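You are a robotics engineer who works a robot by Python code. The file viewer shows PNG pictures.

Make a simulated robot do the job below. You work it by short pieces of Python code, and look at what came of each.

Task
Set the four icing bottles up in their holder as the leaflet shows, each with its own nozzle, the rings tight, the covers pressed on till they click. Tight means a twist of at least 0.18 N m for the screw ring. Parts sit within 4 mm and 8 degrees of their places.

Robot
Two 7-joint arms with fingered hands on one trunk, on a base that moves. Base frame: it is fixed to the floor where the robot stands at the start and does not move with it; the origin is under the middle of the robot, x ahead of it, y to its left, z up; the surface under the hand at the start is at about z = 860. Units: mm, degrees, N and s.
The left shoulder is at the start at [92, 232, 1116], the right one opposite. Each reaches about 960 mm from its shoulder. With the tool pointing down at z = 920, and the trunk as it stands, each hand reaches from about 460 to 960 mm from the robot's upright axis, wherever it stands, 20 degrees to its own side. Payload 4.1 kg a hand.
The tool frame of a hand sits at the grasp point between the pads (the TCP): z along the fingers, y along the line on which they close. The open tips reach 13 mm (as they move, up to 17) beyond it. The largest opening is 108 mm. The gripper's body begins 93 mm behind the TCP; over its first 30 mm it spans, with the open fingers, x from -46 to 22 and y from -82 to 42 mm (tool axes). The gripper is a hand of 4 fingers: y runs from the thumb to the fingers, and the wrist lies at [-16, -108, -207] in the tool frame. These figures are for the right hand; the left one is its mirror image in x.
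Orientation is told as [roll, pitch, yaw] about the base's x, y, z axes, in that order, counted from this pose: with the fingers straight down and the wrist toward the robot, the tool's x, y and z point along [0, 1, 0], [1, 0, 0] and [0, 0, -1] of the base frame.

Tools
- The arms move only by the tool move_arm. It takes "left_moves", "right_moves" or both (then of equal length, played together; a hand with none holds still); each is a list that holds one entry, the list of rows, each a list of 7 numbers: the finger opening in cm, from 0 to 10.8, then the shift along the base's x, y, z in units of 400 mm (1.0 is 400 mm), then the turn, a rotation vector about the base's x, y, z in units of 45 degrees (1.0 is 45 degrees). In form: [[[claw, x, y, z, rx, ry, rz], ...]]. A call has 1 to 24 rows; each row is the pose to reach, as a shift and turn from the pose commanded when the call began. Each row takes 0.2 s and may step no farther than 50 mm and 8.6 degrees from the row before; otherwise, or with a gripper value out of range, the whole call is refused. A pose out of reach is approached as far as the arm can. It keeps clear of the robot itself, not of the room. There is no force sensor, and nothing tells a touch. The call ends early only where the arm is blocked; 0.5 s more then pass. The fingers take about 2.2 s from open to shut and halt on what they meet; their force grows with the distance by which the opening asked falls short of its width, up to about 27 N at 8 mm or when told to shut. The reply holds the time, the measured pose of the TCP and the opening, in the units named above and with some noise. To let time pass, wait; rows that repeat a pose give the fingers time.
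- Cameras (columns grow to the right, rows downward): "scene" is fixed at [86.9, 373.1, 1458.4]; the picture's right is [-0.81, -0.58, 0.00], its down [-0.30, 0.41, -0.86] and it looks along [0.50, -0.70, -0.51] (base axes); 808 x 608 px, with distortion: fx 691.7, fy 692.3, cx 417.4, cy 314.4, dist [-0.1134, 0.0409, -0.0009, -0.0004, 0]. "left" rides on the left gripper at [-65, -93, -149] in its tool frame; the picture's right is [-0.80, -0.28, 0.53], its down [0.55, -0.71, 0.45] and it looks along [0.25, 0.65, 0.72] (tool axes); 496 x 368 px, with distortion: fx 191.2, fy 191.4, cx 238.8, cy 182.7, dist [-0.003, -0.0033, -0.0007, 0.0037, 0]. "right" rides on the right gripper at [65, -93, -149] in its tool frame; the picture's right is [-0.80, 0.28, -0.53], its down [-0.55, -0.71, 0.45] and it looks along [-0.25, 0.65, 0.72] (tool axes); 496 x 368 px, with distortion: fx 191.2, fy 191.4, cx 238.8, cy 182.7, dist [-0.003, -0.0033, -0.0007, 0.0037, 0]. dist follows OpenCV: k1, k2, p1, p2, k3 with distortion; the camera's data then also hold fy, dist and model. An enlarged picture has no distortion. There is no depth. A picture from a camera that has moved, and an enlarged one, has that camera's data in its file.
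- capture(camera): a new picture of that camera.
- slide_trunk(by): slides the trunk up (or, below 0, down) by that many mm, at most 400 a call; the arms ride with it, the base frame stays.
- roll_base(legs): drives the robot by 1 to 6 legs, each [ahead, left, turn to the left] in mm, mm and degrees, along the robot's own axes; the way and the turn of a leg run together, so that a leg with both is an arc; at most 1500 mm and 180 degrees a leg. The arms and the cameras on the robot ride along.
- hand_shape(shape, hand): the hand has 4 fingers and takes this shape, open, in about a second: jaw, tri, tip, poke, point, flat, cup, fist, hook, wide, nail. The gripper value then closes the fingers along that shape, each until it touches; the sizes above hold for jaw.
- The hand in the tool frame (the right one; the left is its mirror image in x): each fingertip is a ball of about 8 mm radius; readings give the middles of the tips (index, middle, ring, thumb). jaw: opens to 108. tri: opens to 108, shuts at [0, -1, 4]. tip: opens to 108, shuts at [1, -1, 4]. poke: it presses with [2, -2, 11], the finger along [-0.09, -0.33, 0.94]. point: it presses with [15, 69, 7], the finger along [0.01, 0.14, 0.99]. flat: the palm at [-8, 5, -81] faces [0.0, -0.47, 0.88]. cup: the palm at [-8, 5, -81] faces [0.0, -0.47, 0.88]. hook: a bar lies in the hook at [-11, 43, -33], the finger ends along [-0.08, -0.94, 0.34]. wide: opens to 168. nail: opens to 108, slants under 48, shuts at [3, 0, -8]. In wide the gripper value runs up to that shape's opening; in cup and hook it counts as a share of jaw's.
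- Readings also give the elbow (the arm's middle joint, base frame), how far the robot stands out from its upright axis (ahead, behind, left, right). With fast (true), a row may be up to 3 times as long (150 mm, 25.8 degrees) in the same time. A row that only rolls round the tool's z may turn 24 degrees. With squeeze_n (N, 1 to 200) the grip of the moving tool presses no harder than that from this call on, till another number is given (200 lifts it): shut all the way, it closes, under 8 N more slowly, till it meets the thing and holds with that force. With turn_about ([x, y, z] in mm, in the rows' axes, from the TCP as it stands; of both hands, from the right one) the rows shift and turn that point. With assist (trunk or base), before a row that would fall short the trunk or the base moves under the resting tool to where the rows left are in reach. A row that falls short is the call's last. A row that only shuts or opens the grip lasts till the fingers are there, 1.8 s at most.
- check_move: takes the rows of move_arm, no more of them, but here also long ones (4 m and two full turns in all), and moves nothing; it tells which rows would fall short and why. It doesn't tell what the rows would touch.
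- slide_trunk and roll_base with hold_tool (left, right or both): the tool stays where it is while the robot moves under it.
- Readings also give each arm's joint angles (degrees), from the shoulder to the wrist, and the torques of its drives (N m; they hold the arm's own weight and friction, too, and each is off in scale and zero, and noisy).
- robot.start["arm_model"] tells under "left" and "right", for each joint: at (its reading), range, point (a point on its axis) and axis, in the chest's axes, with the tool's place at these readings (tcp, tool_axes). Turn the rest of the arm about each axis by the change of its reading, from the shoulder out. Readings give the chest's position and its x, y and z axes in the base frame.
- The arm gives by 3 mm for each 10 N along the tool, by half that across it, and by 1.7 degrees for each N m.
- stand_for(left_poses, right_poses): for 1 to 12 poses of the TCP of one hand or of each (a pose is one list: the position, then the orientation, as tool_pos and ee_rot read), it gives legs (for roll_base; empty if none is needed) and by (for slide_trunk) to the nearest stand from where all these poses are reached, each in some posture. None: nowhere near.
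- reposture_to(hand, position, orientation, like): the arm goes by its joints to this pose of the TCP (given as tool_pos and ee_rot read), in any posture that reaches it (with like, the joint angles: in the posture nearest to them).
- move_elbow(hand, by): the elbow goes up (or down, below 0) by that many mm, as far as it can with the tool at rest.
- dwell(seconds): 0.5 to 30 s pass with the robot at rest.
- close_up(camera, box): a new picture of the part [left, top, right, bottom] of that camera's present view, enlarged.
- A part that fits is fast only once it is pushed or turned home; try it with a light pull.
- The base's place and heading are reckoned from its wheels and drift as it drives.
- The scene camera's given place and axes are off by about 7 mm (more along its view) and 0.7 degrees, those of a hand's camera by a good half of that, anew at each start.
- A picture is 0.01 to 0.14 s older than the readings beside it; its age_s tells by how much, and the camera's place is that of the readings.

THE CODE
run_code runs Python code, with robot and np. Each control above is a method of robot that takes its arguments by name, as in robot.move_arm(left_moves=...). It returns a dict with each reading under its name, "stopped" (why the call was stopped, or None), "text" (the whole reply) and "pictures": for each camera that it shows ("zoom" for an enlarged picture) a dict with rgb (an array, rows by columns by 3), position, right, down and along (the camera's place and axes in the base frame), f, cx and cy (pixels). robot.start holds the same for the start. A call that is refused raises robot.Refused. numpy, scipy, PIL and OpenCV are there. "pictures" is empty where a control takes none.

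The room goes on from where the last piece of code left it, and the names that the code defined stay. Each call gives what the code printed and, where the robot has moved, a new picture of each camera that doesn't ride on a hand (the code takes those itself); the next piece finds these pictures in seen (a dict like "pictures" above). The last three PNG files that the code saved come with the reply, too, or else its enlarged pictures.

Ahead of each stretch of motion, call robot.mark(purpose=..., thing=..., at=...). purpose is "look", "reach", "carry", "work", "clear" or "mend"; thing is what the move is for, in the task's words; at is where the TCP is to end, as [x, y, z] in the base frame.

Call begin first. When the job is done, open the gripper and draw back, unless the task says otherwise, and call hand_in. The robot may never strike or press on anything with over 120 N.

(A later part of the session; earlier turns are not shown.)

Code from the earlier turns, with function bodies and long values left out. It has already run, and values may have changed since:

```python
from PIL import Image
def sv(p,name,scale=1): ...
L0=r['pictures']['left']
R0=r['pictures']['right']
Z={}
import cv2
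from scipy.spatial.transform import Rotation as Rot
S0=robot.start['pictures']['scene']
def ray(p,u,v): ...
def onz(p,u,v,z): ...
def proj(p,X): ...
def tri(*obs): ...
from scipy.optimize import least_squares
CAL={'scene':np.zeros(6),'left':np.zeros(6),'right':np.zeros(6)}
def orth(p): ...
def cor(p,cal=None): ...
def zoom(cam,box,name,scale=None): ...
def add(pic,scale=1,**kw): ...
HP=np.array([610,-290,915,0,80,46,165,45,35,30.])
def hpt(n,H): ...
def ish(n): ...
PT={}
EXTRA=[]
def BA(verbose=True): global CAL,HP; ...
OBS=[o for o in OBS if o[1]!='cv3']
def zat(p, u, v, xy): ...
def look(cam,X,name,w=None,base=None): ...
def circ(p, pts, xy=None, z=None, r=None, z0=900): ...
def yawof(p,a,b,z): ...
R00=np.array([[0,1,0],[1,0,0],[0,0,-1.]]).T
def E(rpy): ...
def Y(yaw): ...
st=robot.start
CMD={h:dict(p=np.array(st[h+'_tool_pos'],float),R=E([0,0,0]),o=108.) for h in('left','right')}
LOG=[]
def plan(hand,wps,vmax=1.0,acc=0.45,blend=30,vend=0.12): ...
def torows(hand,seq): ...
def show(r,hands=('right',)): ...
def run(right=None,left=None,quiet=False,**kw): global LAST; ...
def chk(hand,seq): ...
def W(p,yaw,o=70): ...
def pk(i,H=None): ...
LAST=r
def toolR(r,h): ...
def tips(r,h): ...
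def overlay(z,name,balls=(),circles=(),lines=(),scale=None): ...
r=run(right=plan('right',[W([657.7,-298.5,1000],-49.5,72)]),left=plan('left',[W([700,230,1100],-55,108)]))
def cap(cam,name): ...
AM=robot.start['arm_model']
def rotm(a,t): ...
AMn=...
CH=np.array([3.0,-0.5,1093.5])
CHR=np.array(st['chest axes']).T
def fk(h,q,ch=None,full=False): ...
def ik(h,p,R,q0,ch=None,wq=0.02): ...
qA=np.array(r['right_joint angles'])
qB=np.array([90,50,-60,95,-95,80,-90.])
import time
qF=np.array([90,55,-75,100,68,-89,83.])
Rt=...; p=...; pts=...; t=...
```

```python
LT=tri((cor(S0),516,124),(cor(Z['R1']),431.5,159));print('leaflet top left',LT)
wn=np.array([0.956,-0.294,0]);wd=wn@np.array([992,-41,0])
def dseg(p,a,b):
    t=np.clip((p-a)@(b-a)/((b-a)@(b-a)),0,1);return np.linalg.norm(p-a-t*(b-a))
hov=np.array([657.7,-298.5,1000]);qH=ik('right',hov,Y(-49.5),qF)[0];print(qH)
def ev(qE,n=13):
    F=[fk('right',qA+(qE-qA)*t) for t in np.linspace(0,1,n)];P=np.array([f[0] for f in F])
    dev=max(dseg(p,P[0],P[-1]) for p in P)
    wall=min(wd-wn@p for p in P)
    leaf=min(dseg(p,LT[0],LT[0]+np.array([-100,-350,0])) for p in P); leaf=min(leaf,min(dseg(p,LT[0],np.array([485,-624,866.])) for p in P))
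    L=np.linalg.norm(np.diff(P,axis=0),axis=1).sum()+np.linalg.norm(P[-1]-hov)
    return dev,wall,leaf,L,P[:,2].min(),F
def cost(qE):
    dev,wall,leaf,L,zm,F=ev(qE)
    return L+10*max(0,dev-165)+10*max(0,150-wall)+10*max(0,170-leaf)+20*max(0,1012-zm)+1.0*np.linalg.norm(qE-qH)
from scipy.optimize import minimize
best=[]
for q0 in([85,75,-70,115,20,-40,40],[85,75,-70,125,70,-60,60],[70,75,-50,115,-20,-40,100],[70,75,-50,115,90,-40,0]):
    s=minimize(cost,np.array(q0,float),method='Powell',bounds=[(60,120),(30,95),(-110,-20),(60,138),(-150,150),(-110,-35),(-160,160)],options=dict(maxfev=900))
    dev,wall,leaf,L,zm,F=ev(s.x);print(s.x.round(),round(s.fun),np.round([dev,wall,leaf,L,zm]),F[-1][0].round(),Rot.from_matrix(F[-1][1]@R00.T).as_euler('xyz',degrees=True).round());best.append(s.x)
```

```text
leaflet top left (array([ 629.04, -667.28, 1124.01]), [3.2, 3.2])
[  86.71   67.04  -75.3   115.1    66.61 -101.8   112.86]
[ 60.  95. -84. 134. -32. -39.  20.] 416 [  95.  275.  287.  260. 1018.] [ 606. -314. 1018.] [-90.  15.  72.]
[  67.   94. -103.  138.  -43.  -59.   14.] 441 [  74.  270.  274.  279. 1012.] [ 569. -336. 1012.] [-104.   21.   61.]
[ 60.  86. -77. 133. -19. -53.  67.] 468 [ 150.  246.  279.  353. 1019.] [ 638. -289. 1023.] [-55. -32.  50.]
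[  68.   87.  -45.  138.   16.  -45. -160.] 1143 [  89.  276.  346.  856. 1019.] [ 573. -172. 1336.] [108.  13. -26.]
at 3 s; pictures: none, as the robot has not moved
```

```python
def ev2(qS,qE,n=17):
    P=np.array([fk('right',qS+(qE-qS)*t)[0] for t in np.linspace(0,1,n)])
    dev=max(dseg(p,P[0],P[-1]+1e-3) for p in P); wall=min(wd-wn@p for p in P)
    leaf=min(min(dseg(p,LT[0],LT[0]+np.array([-100,-350,0])),dseg(p,LT[0],np.array([485,-624,866.]))) for p in P)
    return np.round([dev,wall,leaf,P[:,2].min()-min(P[0,2],P[-1,2])])
for S,ys in[((560,-330,1120),-30),((500,-400,1140),-20),((470,-400,1120),0),((520,-350,1100),10)]:
    qS,e=ik('right',np.array(S,float),Y(ys),qA)
    print('S',S,ys,qS.round(),e.round(1))
    for Ep,ye in[((600,-320,1120),-45),((560,-400,1150),-20),((560,-350,1200),20),((600,-350,1250),40)]:
        for nm,qq in(('B',qB),('F',qF)):
            qE,e=ik('right',np.array(Ep,float),Y(ye),qq); print('   ',nm,Ep,ye,qE.round(),e.round(1),ev2(qS,qE))
```

```text
S (560, -330, 1120) -30 [ -58.  133.   82.   98.  -93.   85. -112.] 0.0
    B (600, -320, 1120) -45 [  99.   75.  -67.   97. -106.  106.  -98.] 0.0 [224. 288. 158. -43.]
    F (600, -320, 1120) -45 [  97.   77.  -70.  120.   79. -107.  104.] 0.0 [373. 176. 255.   0.]
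    B (560, -400, 1150) -20 [  91.   93.  -58.  100.  -96.   90. -132.] 0.0 [139. 307. 193.   0.]
    F (560, -400, 1150) -20 [ 95.  96. -65. 123.  84. -88.  70.] 0.0 [355. 220. 238.   0.]
    B (560, -350, 1200) 20 [  83.   87.  -43.   90.  -79.   87. -172.] 0.0 [168. 320. 221.   0.]
    F (560, -350, 1200) 20 [ 93.  93. -54. 113. 104. -80.  29.] 0.0 [371. 210. 273.   0.]
    B (600, -350, 1250) 40 [  79.   72.  -20.   83.  -90.  102. -172.] 78.5 [228. 310. 211.   0.]
    F (600, -350, 1250) 40 [ 90.  79. -40.  92. 109. -93.   4.] 0.0 [438. 153. 238.   0.]
S (500, -400, 1140) -20 [ -57.  118.   86.  103.  -89.   83. -131.] 0.0
    B (600, -320, 1120) -45 [  99.   75.  -67.   97. -106.  106.  -98.] 0.0 [117. 293. 179. -55.]
    F (600, -320, 1120) -45 [  97.   77.  -70.  120.   79. -107.  104.] 0.0 [330. 177. 277.   0.]
    B (560, -400, 1150) -20 [  91.   93.  -58.  100.  -96.   90. -132.] 0.0 [ 90. 307. 207. -13.]
    F (560, -400, 1150) -20 [ 95.  96. -65. 123.  84. -88.  70.] 0.0 [343. 218. 252.   0.]
    B (560, -350, 1200) 20 [  83.   87.  -43.   90.  -79.   87. -172.] 0.0 [ 88. 321. 228.   0.]
    F (560, -350, 1200) 20 [ 93.  93. -54. 113. 104. -80.  29.] 0.0 [352. 207. 284.   0.]
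    B (600, -350, 1250) 40 [  79.   72.  -20.   83.  -90.  102. -172.] 78.5 [129. 312. 212.   0.]
    F (600, -350, 1250) 40 [ 90.  79. -40.  92. 109. -93.   4.] 0.0 [415. 146. 243.   0.]
S (470, -400, 1120) 0 [ -59.  110.   84.  107.  -81.   73. -153.] 0.0
    B (600, -320, 1120) -45 [  99.   75.  -67.   97. -106.  106.  -98.] 0.0 [ 93. 293. 201. -71.]
    F (600, -320, 1120) -45 [  97.   77.  -70.  120.   79. -107.  104.] 0.0 [332. 176. 267.   0.]
    B (560, -400, 1150) -20 [  91.   93.  -58.  100.  -96.   90. -132.] 0.0 [ 60. 307. 224. -12.]
    F (560, -400, 1150) -20 [ 95.  96. -65. 123.  84. -88.  70.] 0.0 [321. 212. 252.   0.]
    B (560, -350, 1200) 20 [  83.   87.  -43.   90.  -79.   87. -172.] 0.0 [ 63. 322. 238.   0.]
    F (560, -350, 1200) 20 [ 93.  93. -54. 113. 104. -80.  29.] 0.0 [329. 199. 285.   0.]
    B (600, -350, 1250) 40 [  79.   72.  -20.   83.  -90.  102. -172.] 78.5 [104. 312. 217.   0.]
    F (600, -350, 1250) 40 [ 90.  79. -40.  92. 109. -93.   4.] 0.0 [390. 138. 234.   0.]
S (520, -350, 1100) 10 [ -66.  119.   85.  103.  -78.   64. -159.] 0.0
    B (600, -320, 1120) -45 [  99.   75.  -67.   97. -106.  106.  -98.] 0.0 [140. 293. 187. -49.]
    F (600, -320, 1120) -45 [  97.   77.  -70.  120.   79. -107.  104.] 0.0 [356. 171. 227.   0.]
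    B (560, -400, 1150) -20 [  91.   93.  -58.  100.  -96.   90. -132.] 0.0 [ 94. 307. 212.   0.]
    F (560, -400, 1150) -20 [ 95.  96. -65. 123.  84. -88.  70.] 0.0 [323. 209. 233.   0.]
    B (560, -350, 1200) 20 [  83.   87.  -43.   90.  -79.   87. -172.] 0.0 [122. 319. 229.   0.]
    F (560, -350, 1200) 20 [ 93.  93. -54. 113. 104. -80.  29.] 0.0 [337. 196. 261.   0.]
    B (600, -350, 1250) 40 [  79.   72.  -20.   83.  -90.  102. -172.] 78.5 [172. 308. 209.   0.]
    F (600, -350, 1250) 40 [ 90.  79. -40.  92. 109. -93.   4.] 0.0 [408. 141. 211.   0.]
at 3 s; pictures: none, as the robot has not moved
```

```python
def campose(h,p,R):
    Rt=R.as_matrix()@R00; base=L0 if h=='left' else R0
    R0t=E(st[h+'_ee_rot']).as_matrix()@R00
    loc=R0t.T@(base['position']-np.array(st[h+'_tool_pos'])); Rc=Rt@R0t.T@orth(base)
    q={k:base[k] for k in('f','fy','cx','cy','dist')};q['position']=np.array(p)+Rt@loc;q['right'],q['down'],q['along']=Rc.T;return q
tg=np.array([[*pk(i),1000] for i in range(4)]+[[656,-559,890],[587,30,890],[766,-182,890]])
qL=np.array(LAST['left_joint angles'])
for p,R in[((700,230,1100),Y(-55)),((740,150,1100),Y(-80)),((740,130,1120),Y(-90)),((760,130,1100),Y(-75)*E([0,-20,0])),((760,110,1120),Y(-70)*E([0,-25,0])),((770,130,1130),Y(-60)*E([0,-25,0]))]:
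    c=campose('left',p,R);q,e=ik('left',np.array(p,float),R,qL)
    print(p,R.as_euler('xyz',degrees=True).round(),'cam',c['position'].round(),proj(c,tg).round().tolist(),q.round(),e.round(1),fk('left',q,full=True)[2][[3,5]].round().tolist())
```

```text
(700, 230, 1100) [  0.   0. -55.] cam [ 593.  268. 1248.] [[356.0, 39.0], [368.0, 11.0], [380.0, -14.0], [390.0, -37.0], [340.0, 5.0], [377.0, 154.0], [293.0, 99.0]] [ 78.  59. -39.  90.  97. -84.  -6.] 0.0 [[388.0, 477.0, 1143.0], [651.0, 328.0, 1307.0]]
(740, 150, 1100) [  0.   0. -80.] cam [ 659.  229. 1248.] [[298.0, 78.0], [297.0, 57.0], [295.0, 39.0], [294.0, 24.0], [261.0, 61.0], [361.0, 168.0], [254.0, 141.0]] [ 86.  42. -38.  65. 101. -93. -34.] 0.0 [[449.0, 369.0, 1155.0], [737.0, 259.0, 1307.0]]
(740, 130, 1120) [  0.   0. -90.] cam [ 674.  222. 1268.] [[279.0, 101.0], [274.0, 82.0], [270.0, 66.0], [266.0, 53.0], [238.0, 86.0], [350.0, 176.0], [243.0, 160.0]] [  91.   36.  -36.   54.  102. -100.  -45.] 0.0 [[459.0, 326.0, 1178.0], [756.0, 238.0, 1327.0]]
(760, 130, 1100) [ -0. -20. -75.] cam [ 661.  246. 1207.] [[349.0, 113.0], [349.0, 96.0], [349.0, 81.0], [349.0, 70.0], [314.0, 106.0], [431.0, 214.0], [298.0, 176.0]] [ 77.  43. -29.  71. 104. -79. -33.] 0.0 [[439.0, 397.0, 1103.0], [731.0, 301.0, 1258.0]]
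(760, 110, 1120) [  0. -25. -70.] cam [ 648.  225. 1215.] [[379.0, 131.0], [380.0, 111.0], [381.0, 95.0], [381.0, 81.0], [341.0, 117.0], [473.0, 254.0], [319.0, 192.0]] [ 75.  44. -28.  77. 102. -71. -25.] 0.0 [[434.0, 407.0, 1096.0], [712.0, 290.0, 1262.0]]
(770, 130, 1130) [  0. -25. -60.] cam [ 640.  224. 1225.] [[424.0, 121.0], [429.0, 97.0], [434.0, 77.0], [437.0, 60.0], [382.0, 100.0], [511.0, 265.0], [346.0, 182.0]] [ 75.  48. -31.  83.  96. -65. -14.] 0.0 [[422.0, 429.0, 1102.0], [691.0, 299.0, 1272.0]]
at 3 s; pictures: none, as the robot has not moved
```

```python
def sync(h,r=None):
    r=r or LAST; CMD[h]=dict(p=np.array(r[h+'_tool_pos'],float),R=E(r[h+'_ee_rot']),o=CMD[h]['o'])
sync('right');sync('left')
_run=run
def run(right=None,left=None,quiet=False,**kw):
    global LAST
    seqs={h:list(s) for h,s in(('right',right),('left',left)) if s}
    n=max(len(s) for s in seqs.values())
    for s in seqs.values(): s+= [s[-1]]*(n-len(s))
    for k in range(0,n,24):
        args={h+'_moves':[torows(h,s[k:k+24])] for h,s in seqs.items()}
        r=robot.move_arm(**args,**kw); LAST=r
        for h,s in seqs.items():
            p,R,o=s[k:k+24][-1]; CMD[h]=dict(p=p.copy(),R=R,o=o)
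        LOG.append(({h:dict(CMD[h]) for h in CMD},{k_:v for k_,v in r.items() if k_!='pictures'}))
        if r['stopped'] or 'out of reach' in r['text'] or 'blocked' in r['text']:
            print('STOPPED',r['text']); raise RuntimeError('stopped')
    if not quiet: show(r,seqs.keys())
    return r
sr=plan('right',[W([535,-375,1140],-25,72)]); sl=plan('left',[(np.array([730,190,1110.]),Y(-65)*E([0,-20,0]),108)])
print(chk('right',sr),chk('left',sl))
robot.mark(purpose='mend',thing='right arm posture, to reach the icing bottles',at=[585,-345,1140])
r=run(right=sr,left=sl);print(r['right_joint angles'])
qS=np.array(r['right_joint angles']);qE,e=ik('right',np.array([585,-345,1140.]),Y(-35),np.array([80,70,-45,95,-95,100,-110.]));print(qE,ev2(qS,qE))
```

```text
every row is in reach
right fingertips at the last pose, as now bent (base frame): [[581.0, -384.0, 1135.0], [573.0, -402.0, 1136.0], [517.0, -394.0, 1200.0], [493.0, -359.0, 1137.0]] every row is in reach
left fingertips at the last pose, as now bent (base frame): [[746.0, 134.0, 1129.0], [763.0, 141.0, 1130.0], [779.0, 150.0, 1133.0], [712.0, 245.0, 1089.0]]
right t 5.7 pos [537.0, -372.7, 1139.5] rot [-0.3, 0.1, -25.2] open 72.9 err [ 2.   2.3 -0.5] stopped None
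left t 5.7 pos [729.3, 190.9, 1111.0] rot [0.1, -20.1, -65.0] open 107.6 err [-0.7  0.9  1. ] stopped None
[-43.5, 126.3, 68.4, 99.4, -87.7, 80.8, -122.3]
[  87.17   78.22  -47.51   99.07 -108.16  107.81 -112.66] [153. 299. 183. -35.]
at 6 s; pictures: scene
```

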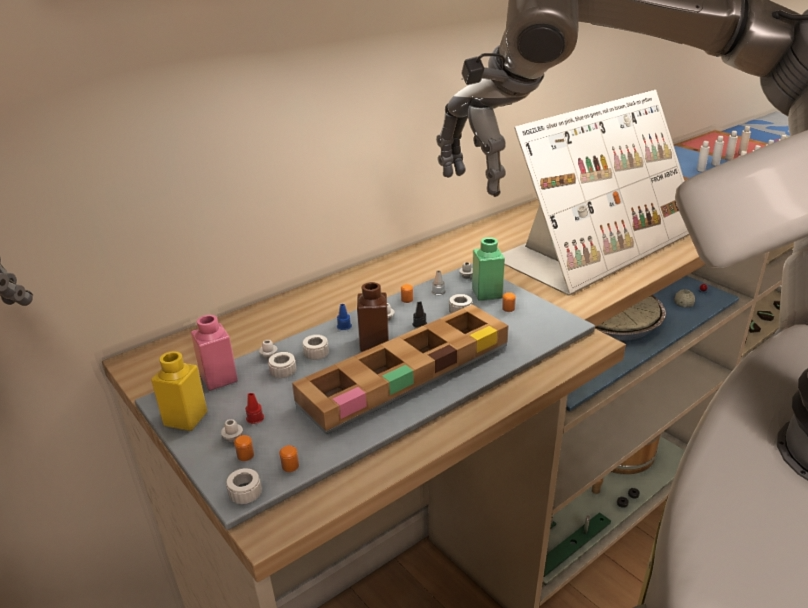

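```python
cap('right','R2');cap('left','L2')
look('right',hpt('p0NL',HP)*.5+hpt('p1FR',HP)*.5,'c1',w=110)
look('right',hpt('p3FR',HP),'c2',w=110)
r=robot.reposture_to(hand='right',position=[585,-345,1140],orientation=[0,0,-35],like=[float(x) for x in qE]);LAST=r
CMD['right']=dict(p=np.array([585,-345,1140.]),R=Y(-35),o=72);show(r);print(r['right_joint angles'],r['right_elbow'],r['chest position'])
look('left',[*pk(0),920],'c3',w=110)
```

```text
right t 10.3 pos [584.2, -344.6, 1138.5] rot [-0.1, 0.2, -35.0] open 72.9 err [-0.8  0.4 -1.5] stopped None
[87.2, 78.3, -47.0, 99.9, -107.8, 108.6, -112.1] [298.0, -538.9, 1223.3] [5.0, -0.3, 1094.6]
at 10 s; pictures: scene, c1.png, c2.png, c3.png
```

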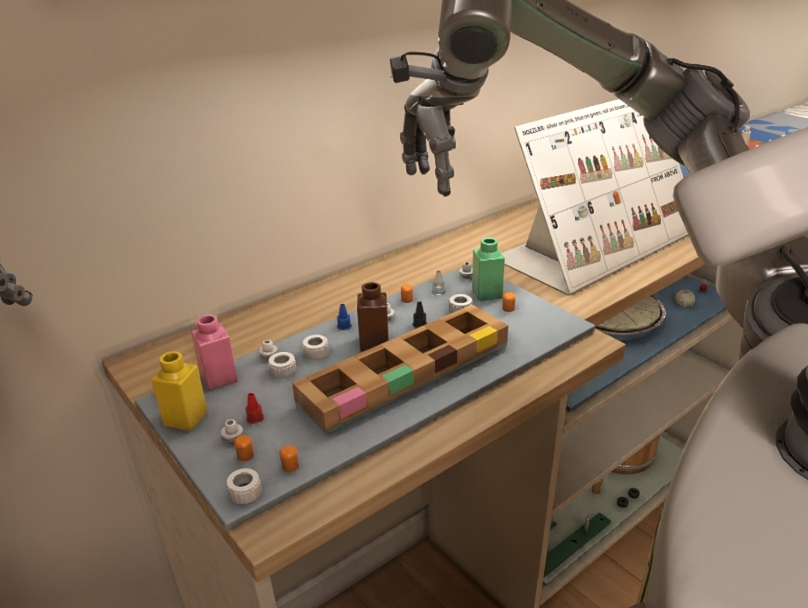

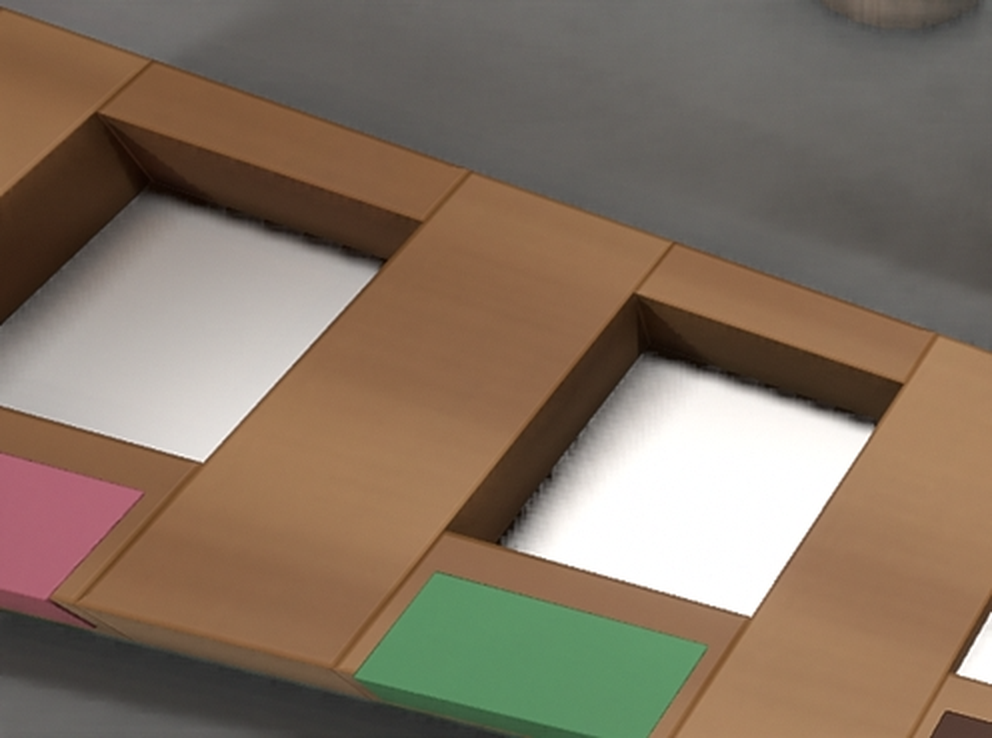

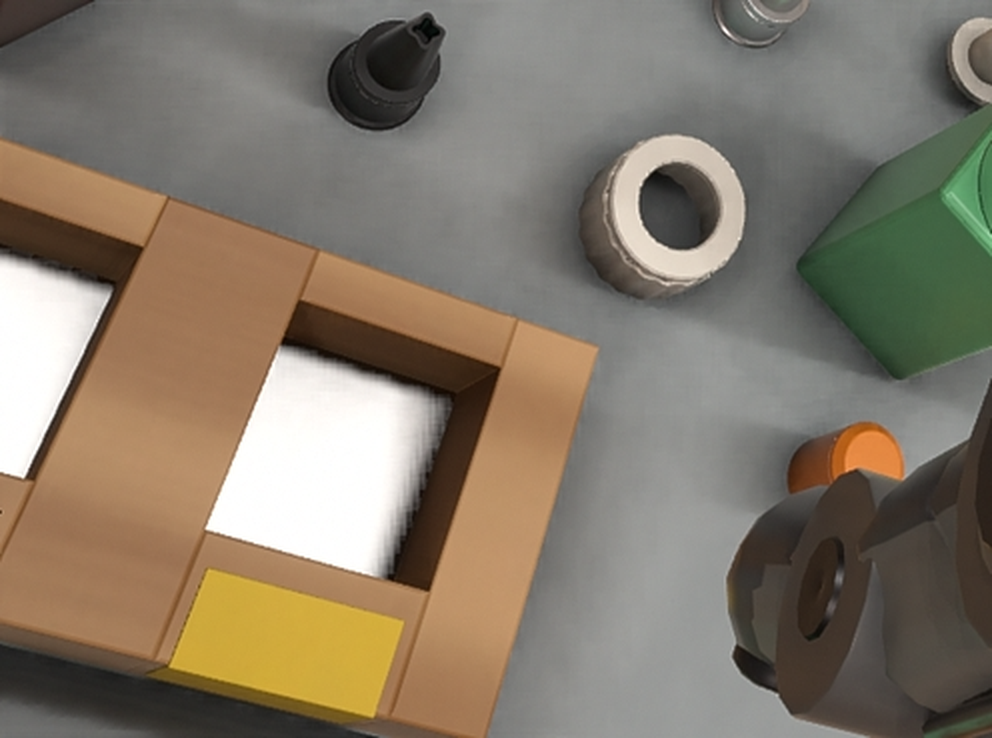

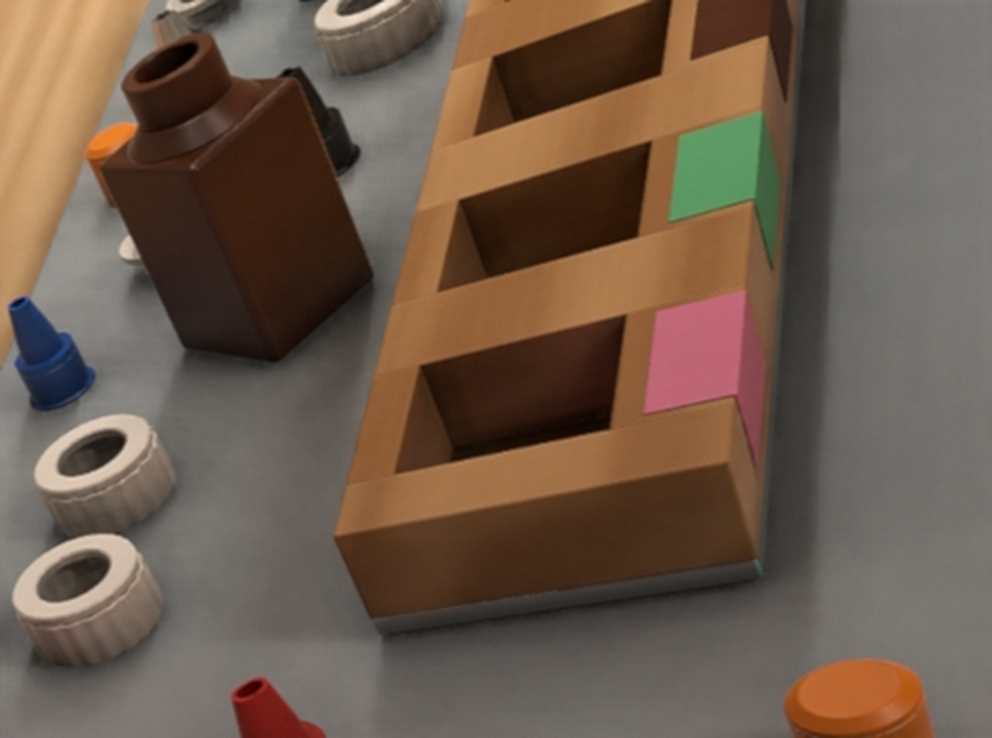

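```python
add('c1',2,p0FL=(100,113),p0FR=(425,223),p0NR=(204,463),p1FL=(636,291),p1FR=(904,385),p1NR=(751,618),p1NL=(446,531),p2NL=(956,675))
add('c2',2,p2FR=(145,247),p2NR=(33,480),p3FL=(299,299),p3FR=(501,368),p3NR=(429,591),p3NL=(205,531),FR=(598,348),ring4=(680,207),black=(426,30))
add('c3',2,FL=(334,535),NL=(728,462),p0FL=(396,474),p0FR=(420,366),p0NR=(626,315),p0NL=(610,429),p1FL=(438,292),p1FR=(459,200),p1NR=(651,141),p1NL=(639,237),p2FL=(474,136),p2FR=(493,57),p2NL=(662,74),FLw=(372,619),NLw=(757,560),brown=(168,62),blue=(19,303),ring3=(92,452),ring2=(74,577),red=(249,690),cv2=(853,687))
robot.mark(purpose='reach',thing='brown icing bottle',at=[658,-299,936])
sr=plan('right',[W([657.7,-298.5,1000],-49.5,72)]);print(chk('right',sr)[:60])
r=run(right=sr);print(r['right_joint angles'],r['right_fingertips'])
look('right',hpt('p1FR',HP),'c4',w=150)
look('right',[658,-299,945],'c5',w=110)
T=tips(r,'right');z=look('scene',[658,-299,985],'c6'); overlay(z,'c6',balls=[(t,8) for t in T])
```

```text
every row is in reach
right fingertips at the last pose, as 
right t 12.1 pos [657.8, -299.2, 1000.4] rot [-0.2, 0.1, -49.3] open 72.9 err [ 0.1 -0.7  0.4] stopped None
[85.7, 65.3, -63.8, 94.5, -116.9, 103.4, -89.7] [[9.9, 44.3, 4.6], [-10.1, 42.7, 4.3], [-27.0, -7.7, -58.9], [-4.8, -43.6, 2.3]]
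at 12 s; pictures: scene, c4.png, c5.png, c6.png
```

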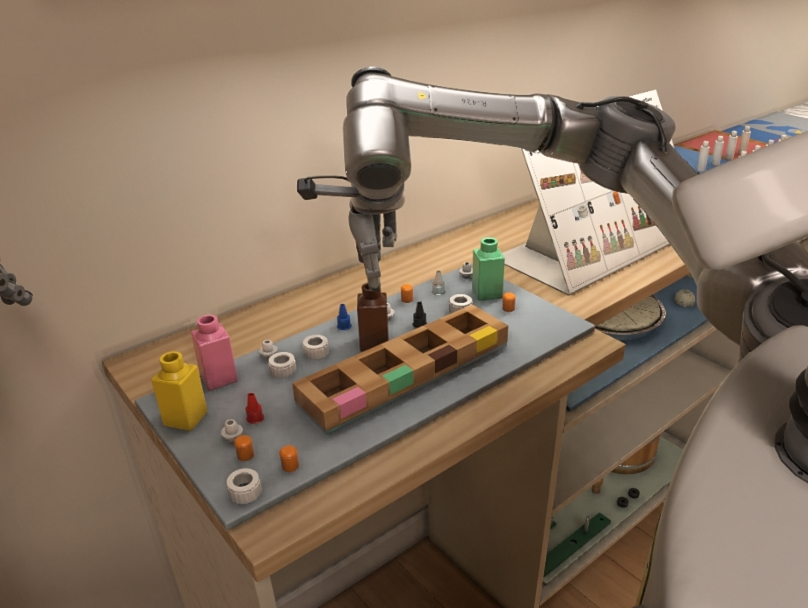

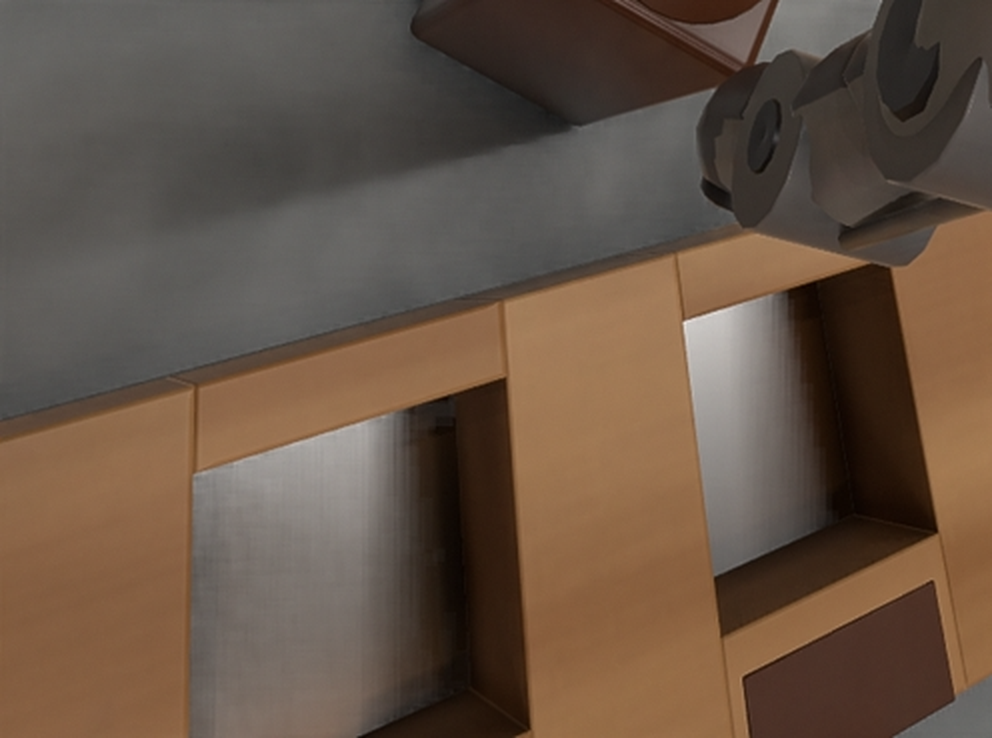

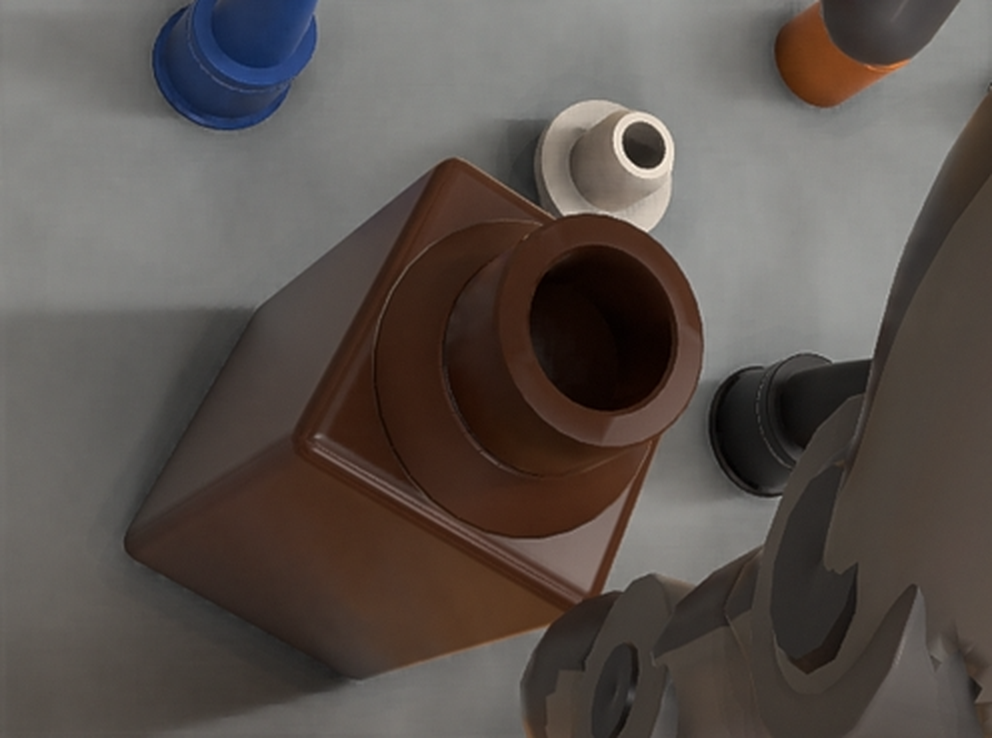

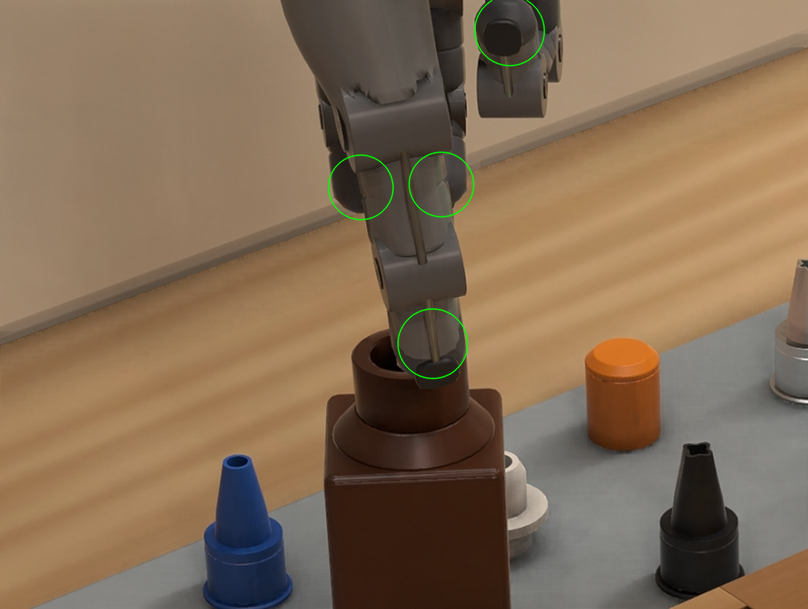

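```python
add('c4',2,p1FL=(194,473),p1FR=(508,377),p1NR=(530,729),p2FL=(683,321),p2NL=(722,638),p2NR=(938,531))
add('c5',2,brown=(602,328),cp4=(644,145))
add('r3',cp4=(175,27))
add('c6',blue=(237,461),cv3=(622,352),black=(696,449))
def pkey(z): return (z['cam'],)+tuple(np.round(z['position'],1))
DEV={}
def cor(p,cal=None,dev=None):
    cal=cal or CAL; dev=DEV if dev is None else dev
    c=cal[p['cam']]+dev.get(pkey(p),0)
    if '_R' not in p: p['_R']=orth(p)
    R=p['_R']; q={k:p[k] for k in ('f','cx','cy','fy','dist','rgb','cam') if k in p}
    q['position']=np.array(p['position'],float)+R@c[:3]
    R2=R@Rot.from_rotvec(np.radians(c[3:])).as_matrix()
    q['right'],q['down'],q['along']=R2.T
    return q
def BA(verbose=True):
    global HP,CAL,DEV
    cnt={}
    for p,n,_,_ in OBS: cnt.setdefault(n,set()).add(pkey(Z[p]))
    names=sorted(n for n in cnt if not ish(n) and len(cnt[n])>1)
    obs=[o for o in OBS if ish(o[1]) or o[1] in names]
    pics=sorted({p for p,_,_,_ in obs}); keys=sorted({pkey(Z[p]) for p in pics if Z[p]['cam']!='scene'})
    x0=[CAL['scene'],CAL['left'],CAL['right'],HP]
    for n in names: x0.append(tri(*[(cor(Z[p]),u,v) for p,m,u,v in obs if m==n])[0])
    x0=np.concatenate(x0+[np.zeros(6*len(keys))]); k0=28+3*len(names)
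    byp={p:[(n,u,v) for pp,n,u,v in obs if pp==p] for p in pics}
    def res(x,raw=False):
        cal={'scene':x[:6],'left':x[6:12],'right':x[12:18]};H=x[18:28]
        P={n:x[28+3*i:31+3*i] for i,n in enumerate(names)}
        dev={k:x[k0+6*i:k0+6*i+6] for i,k in enumerate(keys)}
        out=[];lab=[]
        for p in pics:
            q=cor(Z[p],cal,dev); o=byp[p]
            X=np.array([hpt(n,H) if ish(n) else P[n] for n,_,_ in o])
            e=proj(q,X)-np.array([(u,v) for _,u,v in o])
            out.append(e.ravel()/(1.2 if Z[p]['cam']=='scene' else 0.8)); lab+= [(p,n,ee) for (n,_,_),ee in zip(o,e)]
        if raw: return lab
        out.append(x[:6]/[4,4,7,.45,.45,.45]);out.append(x[6:12]/[2.5,2.5,4,.27,.27,.27]);out.append(x[12:18]/[2.5,2.5,4,.27,.27,.27])
        out.append((x[k0:].reshape(-1,6)/[.35,.35,.35,.08,.08,.08]).ravel())
        for f in EXTRA: out.append(f(cal,H,P))
        return np.concatenate(out)
    s=least_squares(res,x0,loss='soft_l1',f_scale=2.5,x_scale='jac',max_nfev=25)
    x=s.x;CAL={'scene':x[:6],'left':x[6:12],'right':x[12:18]};HP=x[18:28]
    DEV={k:x[k0+6*i:k0+6*i+6] for i,k in enumerate(keys)}
    for i,n in enumerate(names): PT[n]=x[28+3*i:31+3*i]
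    sd=np.sqrt(np.diag(np.linalg.inv(s.jac.T@s.jac)))
    if verbose:
        for k in CAL: print(k,CAL[k])
        print('HP',HP,'\nsd',sd[:28])
        print({n:PT[n].round(1).tolist() for n in names})
        for k in keys: print(k[0],DEV[k])
        lab=res(x,True); print('rms',np.sqrt(np.mean([e@e for _,_,e in lab])))
        print([(p,n,e.round(1)) for p,n,e in lab if np.linalg.norm(e)>2.5])
t=time.time();BA();print(time.time()-t)
```

```text
scene [ 0.99  2.85  4.18 -0.71 -0.36  0.79]
left [-1.48  3.52 -5.43 -0.3   0.28  0.42]
right [ 0.97 -2.74  6.32 -0.14  0.19 -0.17]
HP [ 575.82 -263.7   910.07  -16.11   77.64   45.32  159.09   45.66   33.59   29.95] 
sd [2.02 2.01 2.62 0.09 0.11 0.08 1.69 1.32 1.84 0.12 0.12 0.1  1.1  1.23 1.83 0.11 0.11 0.09 0.72 0.72 1.89 0.1  0.15 0.1  0.31 0.15 0.16 0.21]
{'black': [633.2, -381.3, 912.4], 'blue': [728.9, -309.7, 911.9], 'brown': [657.6, -297.0, 972.2], 'cp1': [669.3, -25.2, 899.3], 'cp2': [764.8, -180.5, 899.0], 'cp4': [687.0, -364.3, 898.7], 'cv1': [632.2, -12.5, 898.1], 'cv2': [573.8, -31.5, 898.5], 'cv4': [539.6, -500.7, 899.8], 'pink': [782.8, -99.4, 972.8], 'red': [676.7, -69.4, 912.6], 'ring1': [585.9, 30.7, 893.4], 'ring2': [722.4, -167.4, 893.1], 'ring3': [714.0, -228.8, 893.1], 'ring4': [601.9, -452.2, 894.5], 'yel': [751.3, -14.4, 971.8]}
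left [-0.07  0.05 -0.07 -0.07 -0.   -0.01]
left [0.04 0.01 0.04 0.05 0.03 0.04]
right [ 0.02 -0.05  0.01  0.03  0.   -0.04]
right [ 0.03  0.06  0.05 -0.05  0.02  0.  ]
right [-0.03 -0.07 -0.02  0.   -0.01  0.02]
rms 0.9098430061291858
[('c1', 'p2NL', array([-3.2, -1.8])), ('h2', 'p1NR', array([2.3, 1.6]))]
4.420760154724121
at 12 s; pictures: none, as the robot has not moved
```

```python
ZM=874.0
print(yawof(Z['c5'],(139/2,562/2),(345/2,677/2),ZM),yawof(Z['c5'],(128/2,533/2),(255/2,314/2),ZM))
def grip(o=0,n=15,hand='right'):
    c=CMD[hand]; return run(**{hand:[(c['p'].copy(),c['R'],o)]},squeeze_n=n)
run(right=plan('right',[W([657.6,-297.0,936],-49.5,62)],vmax=0.6))
r=grip(0,18);print(r['right_fingertips'])
look('right',[658,-297,945],'g1',w=150)
look('scene',[658,-297,935],'g2')
```

```text
(array([ 657.72, -269.64,  874.  ]), array([ 629.59, -292.08,  874.  ]), np.float64(35.9856460374569), np.float64(38.580891900019026)) (array([ 662.18, -269.51,  874.  ]), array([ 685.96, -298.63,  874.  ]), np.float64(37.59137939621141), np.float64(39.22878899762483))
right t 13.5 pos [657.8, -295.5, 935.2] rot [-0.2, 0.1, -49.3] open 61.1 err [ 0.2  1.5 -0.8] stopped None
right t 15.2 pos [658.6, -295.7, 934.9] rot [-0.2, 0.1, -49.5] open 36.5 err [ 1.   1.3 -1.1] stopped None
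[[8.4, 27.2, 5.0], [-9.9, 26.1, 3.7], [-27.4, -6.9, -65.8], [-1.7, -27.8, 2.6]]
at 15 s; pictures: scene, g1.png, g2.png
```

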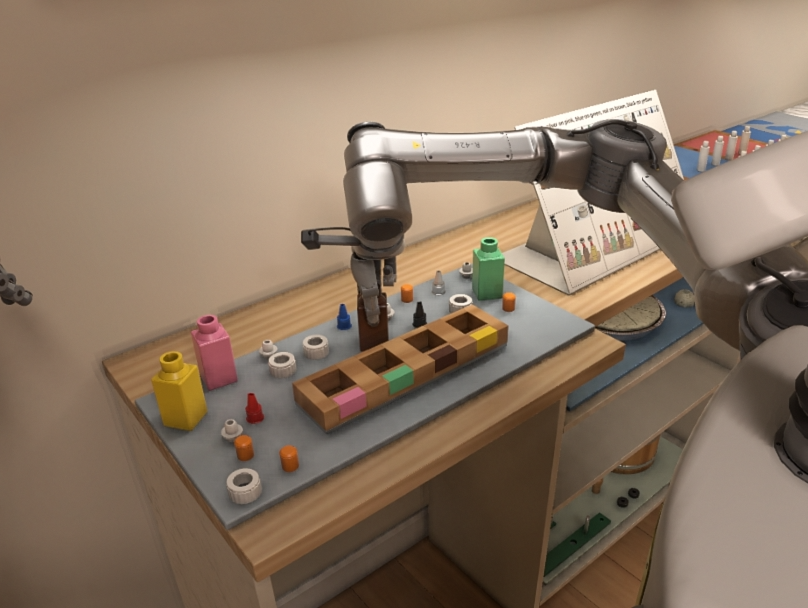

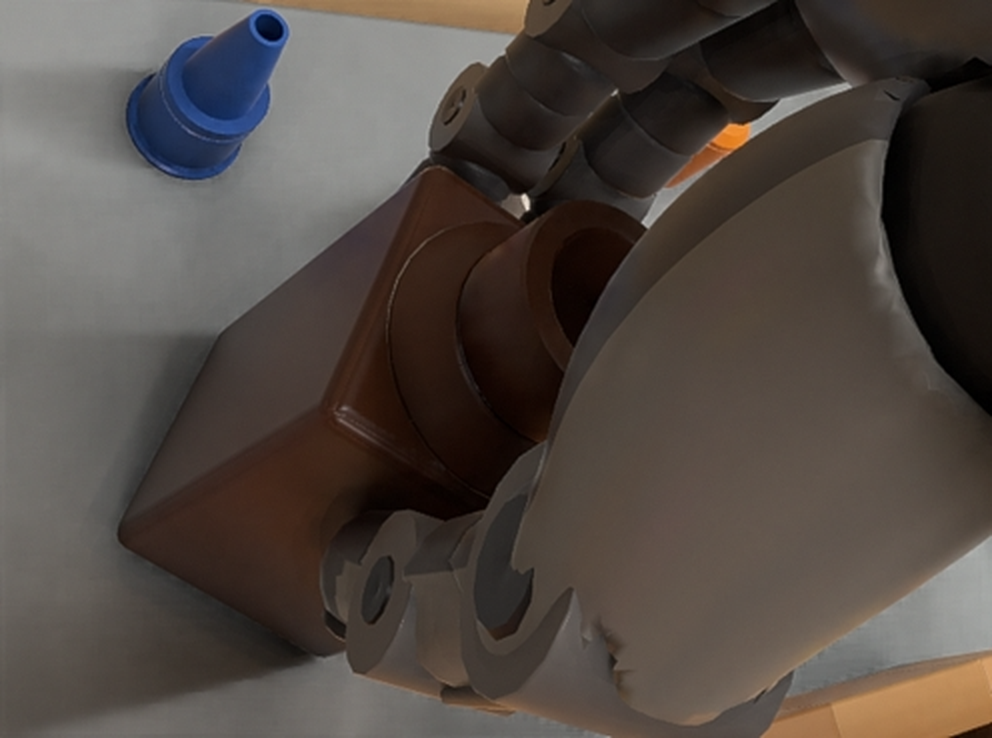

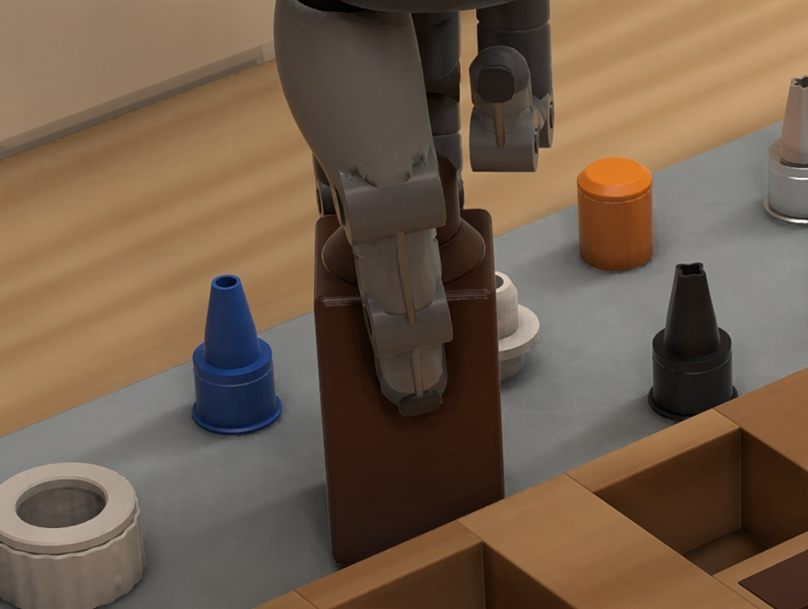

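```python
from scipy.spatial import ConvexHull
from scipy.ndimage import map_coordinates, gaussian_filter1d
def rbox(w,z0,z1,rr=2.0):
    P=[]
    for sx,sy,a0 in((1,1,0),(-1,1,90),(-1,-1,180),(1,-1,270)):
        for a in np.radians(a0+np.linspace(0,90,6)):
            for e in np.radians(np.linspace(0,90,5)):
                for sz,zc in((-1,z0+rr),(1,z1-rr)):
                    P.append([sx*(w/2-rr)+rr*np.cos(e)*np.cos(a),sy*(w/2-rr)+rr*np.cos(e)*np.sin(a),zc+sz*rr*np.sin(e)])
    return np.array(P)
def rev(*prof):
    t=np.linspace(0,2*np.pi,72,endpoint=False)
    return np.concatenate([np.c_[r*np.cos(t),r*np.sin(t),np.full(72,z)] for r,z in prof])
def xf(x,P):  # x: x,y,z,tiltx,tilty,yaw,(scale)
    s=x[6] if len(x)>6 else 1
    return (Rot.from_rotvec(np.radians([x[3],x[4],0]))*Y(x[5])).apply(P*[s,s,1])+x[:3]
def hullsamples(q,x,P,step=7):
    uv=proj(q,xf(x,P));h=ConvexHull(uv).vertices;c=uv[h].mean(0);out=[];acc=0
    for a,b in zip(h,np.roll(h,-1)):
        d=uv[b]-uv[a];L=np.linalg.norm(d)
        if L<1e-6: continue
        n=np.array([d[1],-d[0]])/L
        if n@(uv[a]-c)<0:n=-n
        while acc<L: t=acc/L;out.append((P[a]*(1-t)+P[b]*t,n));acc+=step
        acc-=L
    return out
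def occluded(q,X,occ):
    o=q['position'];m=np.zeros(len(X),bool);D=X-o;L=np.linalg.norm(D,axis=1);D=D/L[:,None]
    for c,rr,*al in occ:
        t=D@(c-o);d=np.linalg.norm(o+D*t[:,None]-c,axis=1);m|=(d<rr)&((t<L+2)|bool(al))
    return m
def snap(img,uv,n,rng):
    s=np.arange(-rng-3,rng+3.01,0.5);tg=np.array([-n[1],n[0]])
    pts=uv+s[:,None,None]*n+np.array([-2,-1,0,1,2])[None,:,None]*tg
    if pts.min()<1 or pts[...,0].max()>img.shape[1]-2 or pts[...,1].max()>img.shape[0]-2: return None
    pr=np.stack([map_coordinates(img[...,k],[pts[...,1],pts[...,0]],order=1).mean(1) for k in range(3)],1)
    g=np.linalg.norm(gaussian_filter1d(pr,1.6,axis=0,order=1),axis=1)*2
    w=g*np.exp(-0.5*(s/(rng*0.9))**2);w[:5]=0;w[-5:]=0;k=int(np.argmax(w))
    while 5<k<len(s)-6 and g[k+1]>g[k]:k+=1
    while 5<k<len(s)-6 and g[k-1]>g[k]:k-=1
    if g[k]<2.0: return None
    den=g[k-1]-2*g[k]+g[k+1];dk=0.5*(g[k-1]-g[k+1])/den if den<0 else 0
    return uv+(s[k]+0.5*np.clip(dk,-1,1))*n
def fit(pics,model,x0,sig,occ=(),rngs=(2.5,1.5,0.8,0.5),name=None,shift=None,step=6):
    """model: list of (points, keep(Xpart,q,x)->bool or None)"""
    x0=np.array(x0,float);x=x0.copy();sig=np.array(sig,float);qs=[cor(p) for p in pics];ims=[np.sqrt(p['rgb'].astype(float)*255) for p in pics]
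    for rg in rngs:
        data=[]
        for q,im in zip(qs,ims):
            ppm=q['f']/((x[:3]-q['position'])@q['along']);A=[];N=[];Ee=[]
            for P,keep in model:
                S=hullsamples(q,x,P,step);Xp=np.array([s[0] for s in S]);Xw=xf(x,Xp);uv=proj(q,Xw);oc=occluded(q,Xw,occ)
                for (X,n),w,u,o in zip(S,Xw,uv,oc):
                    if o or (keep and not keep(X,w,q,x)): continue
                    e=snap(im,u,n,max(2.0,rg*ppm))
                    if e is not None: A.append(X);N.append(n);Ee.append(e)
            data.append((q,np.array(A).reshape(-1,3),np.array(N).reshape(-1,2),np.array(Ee).reshape(-1,2),ppm))
        def res(x,parts=False):
            o=[((proj(q,xf(x,A))-Ee)*N).sum(1)/ppm/0.2 if len(A) else np.zeros(0) for q,A,N,Ee,ppm in data]
            return o if parts else np.concatenate(o)
        def full(x):
            r_=res(x);r_=np.sign(r_)*np.sqrt(np.log1p(r_**2));return np.r_[r_*0.5,(x-x0)/sig]
        s=least_squares(full,x,x_scale=sig.clip(1e-3,1),max_nfev=30);x=s.x
    info=[(len(o),round(float(np.mean(np.abs(o)<1.5)),2) if len(o) else 0) for o in res(x,True)]
    if name:
        tiles=[]
        for (q,A,N,Ee,ppm),p,o in zip(data,pics,res(x,True)):
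            allp=np.concatenate([proj(q,xf(x,P)) for P,_ in model]);c=(allp.min(0)+allp.max(0))/2;hw=max(np.ptp(allp,axis=0))*0.5+7*ppm;k=440/(2*hw)
            M=np.array([[k,0,220-k*c[0]],[0,k,220-k*c[1]]]);im=cv2.warpAffine(p['rgb'],M,(440,440),flags=cv2.INTER_CUBIC)
            for P,_ in model:
                uv=proj(q,xf(x,P));uv=uv[ConvexHull(uv).vertices]*k+M[:,2];cv2.polylines(im,[np.round(uv*16).astype(np.int32)],True,(0,255,255),1,cv2.LINE_AA,4)
            for e,oo in zip(Ee,o): cv2.circle(im,tuple(np.round(e*k+M[:,2]).astype(int)),1,(0,255,0) if abs(oo)<1.5 else (255,0,0),-1)
            tiles.append(im)
        Image.fromarray(np.concatenate(tiles,1)).save(name+'.png')
    return x,info
robot.mark(purpose='carry',thing='brown icing bottle',at=[*map(float,pk(2)),942])
yh=HP[3]
r=run(right=plan('right',[(np.array([657.6,-297,986]),Y(-49.5)),(np.array([*pk(2),986]),Y(yh)),(np.array([*pk(2),977]),Y(yh))],blend=14,vmax=0.7))
print(r['right_opening'],r['right_fingertips'])
X=np.array([*pk(2),925])
a=look('right',X,'h_r',w=130);b=look('scene',X,'h_s');c=look('left',X,'h_l')
```

```text
right t 17.7 pos [565.3, -301.8, 976.6] rot [-0.1, 0.0, -15.9] open 35.6 err [ 0.25 -0.8  -0.4 ] stopped None
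35.6 [[8.4, 27.2, 5.0], [-9.8, 25.9, 4.8], [-27.2, -5.0, -71.0], [-1.7, -27.8, 2.6]]
at 18 s; pictures: scene, h_r.png, h_s.png, h_l.png
```

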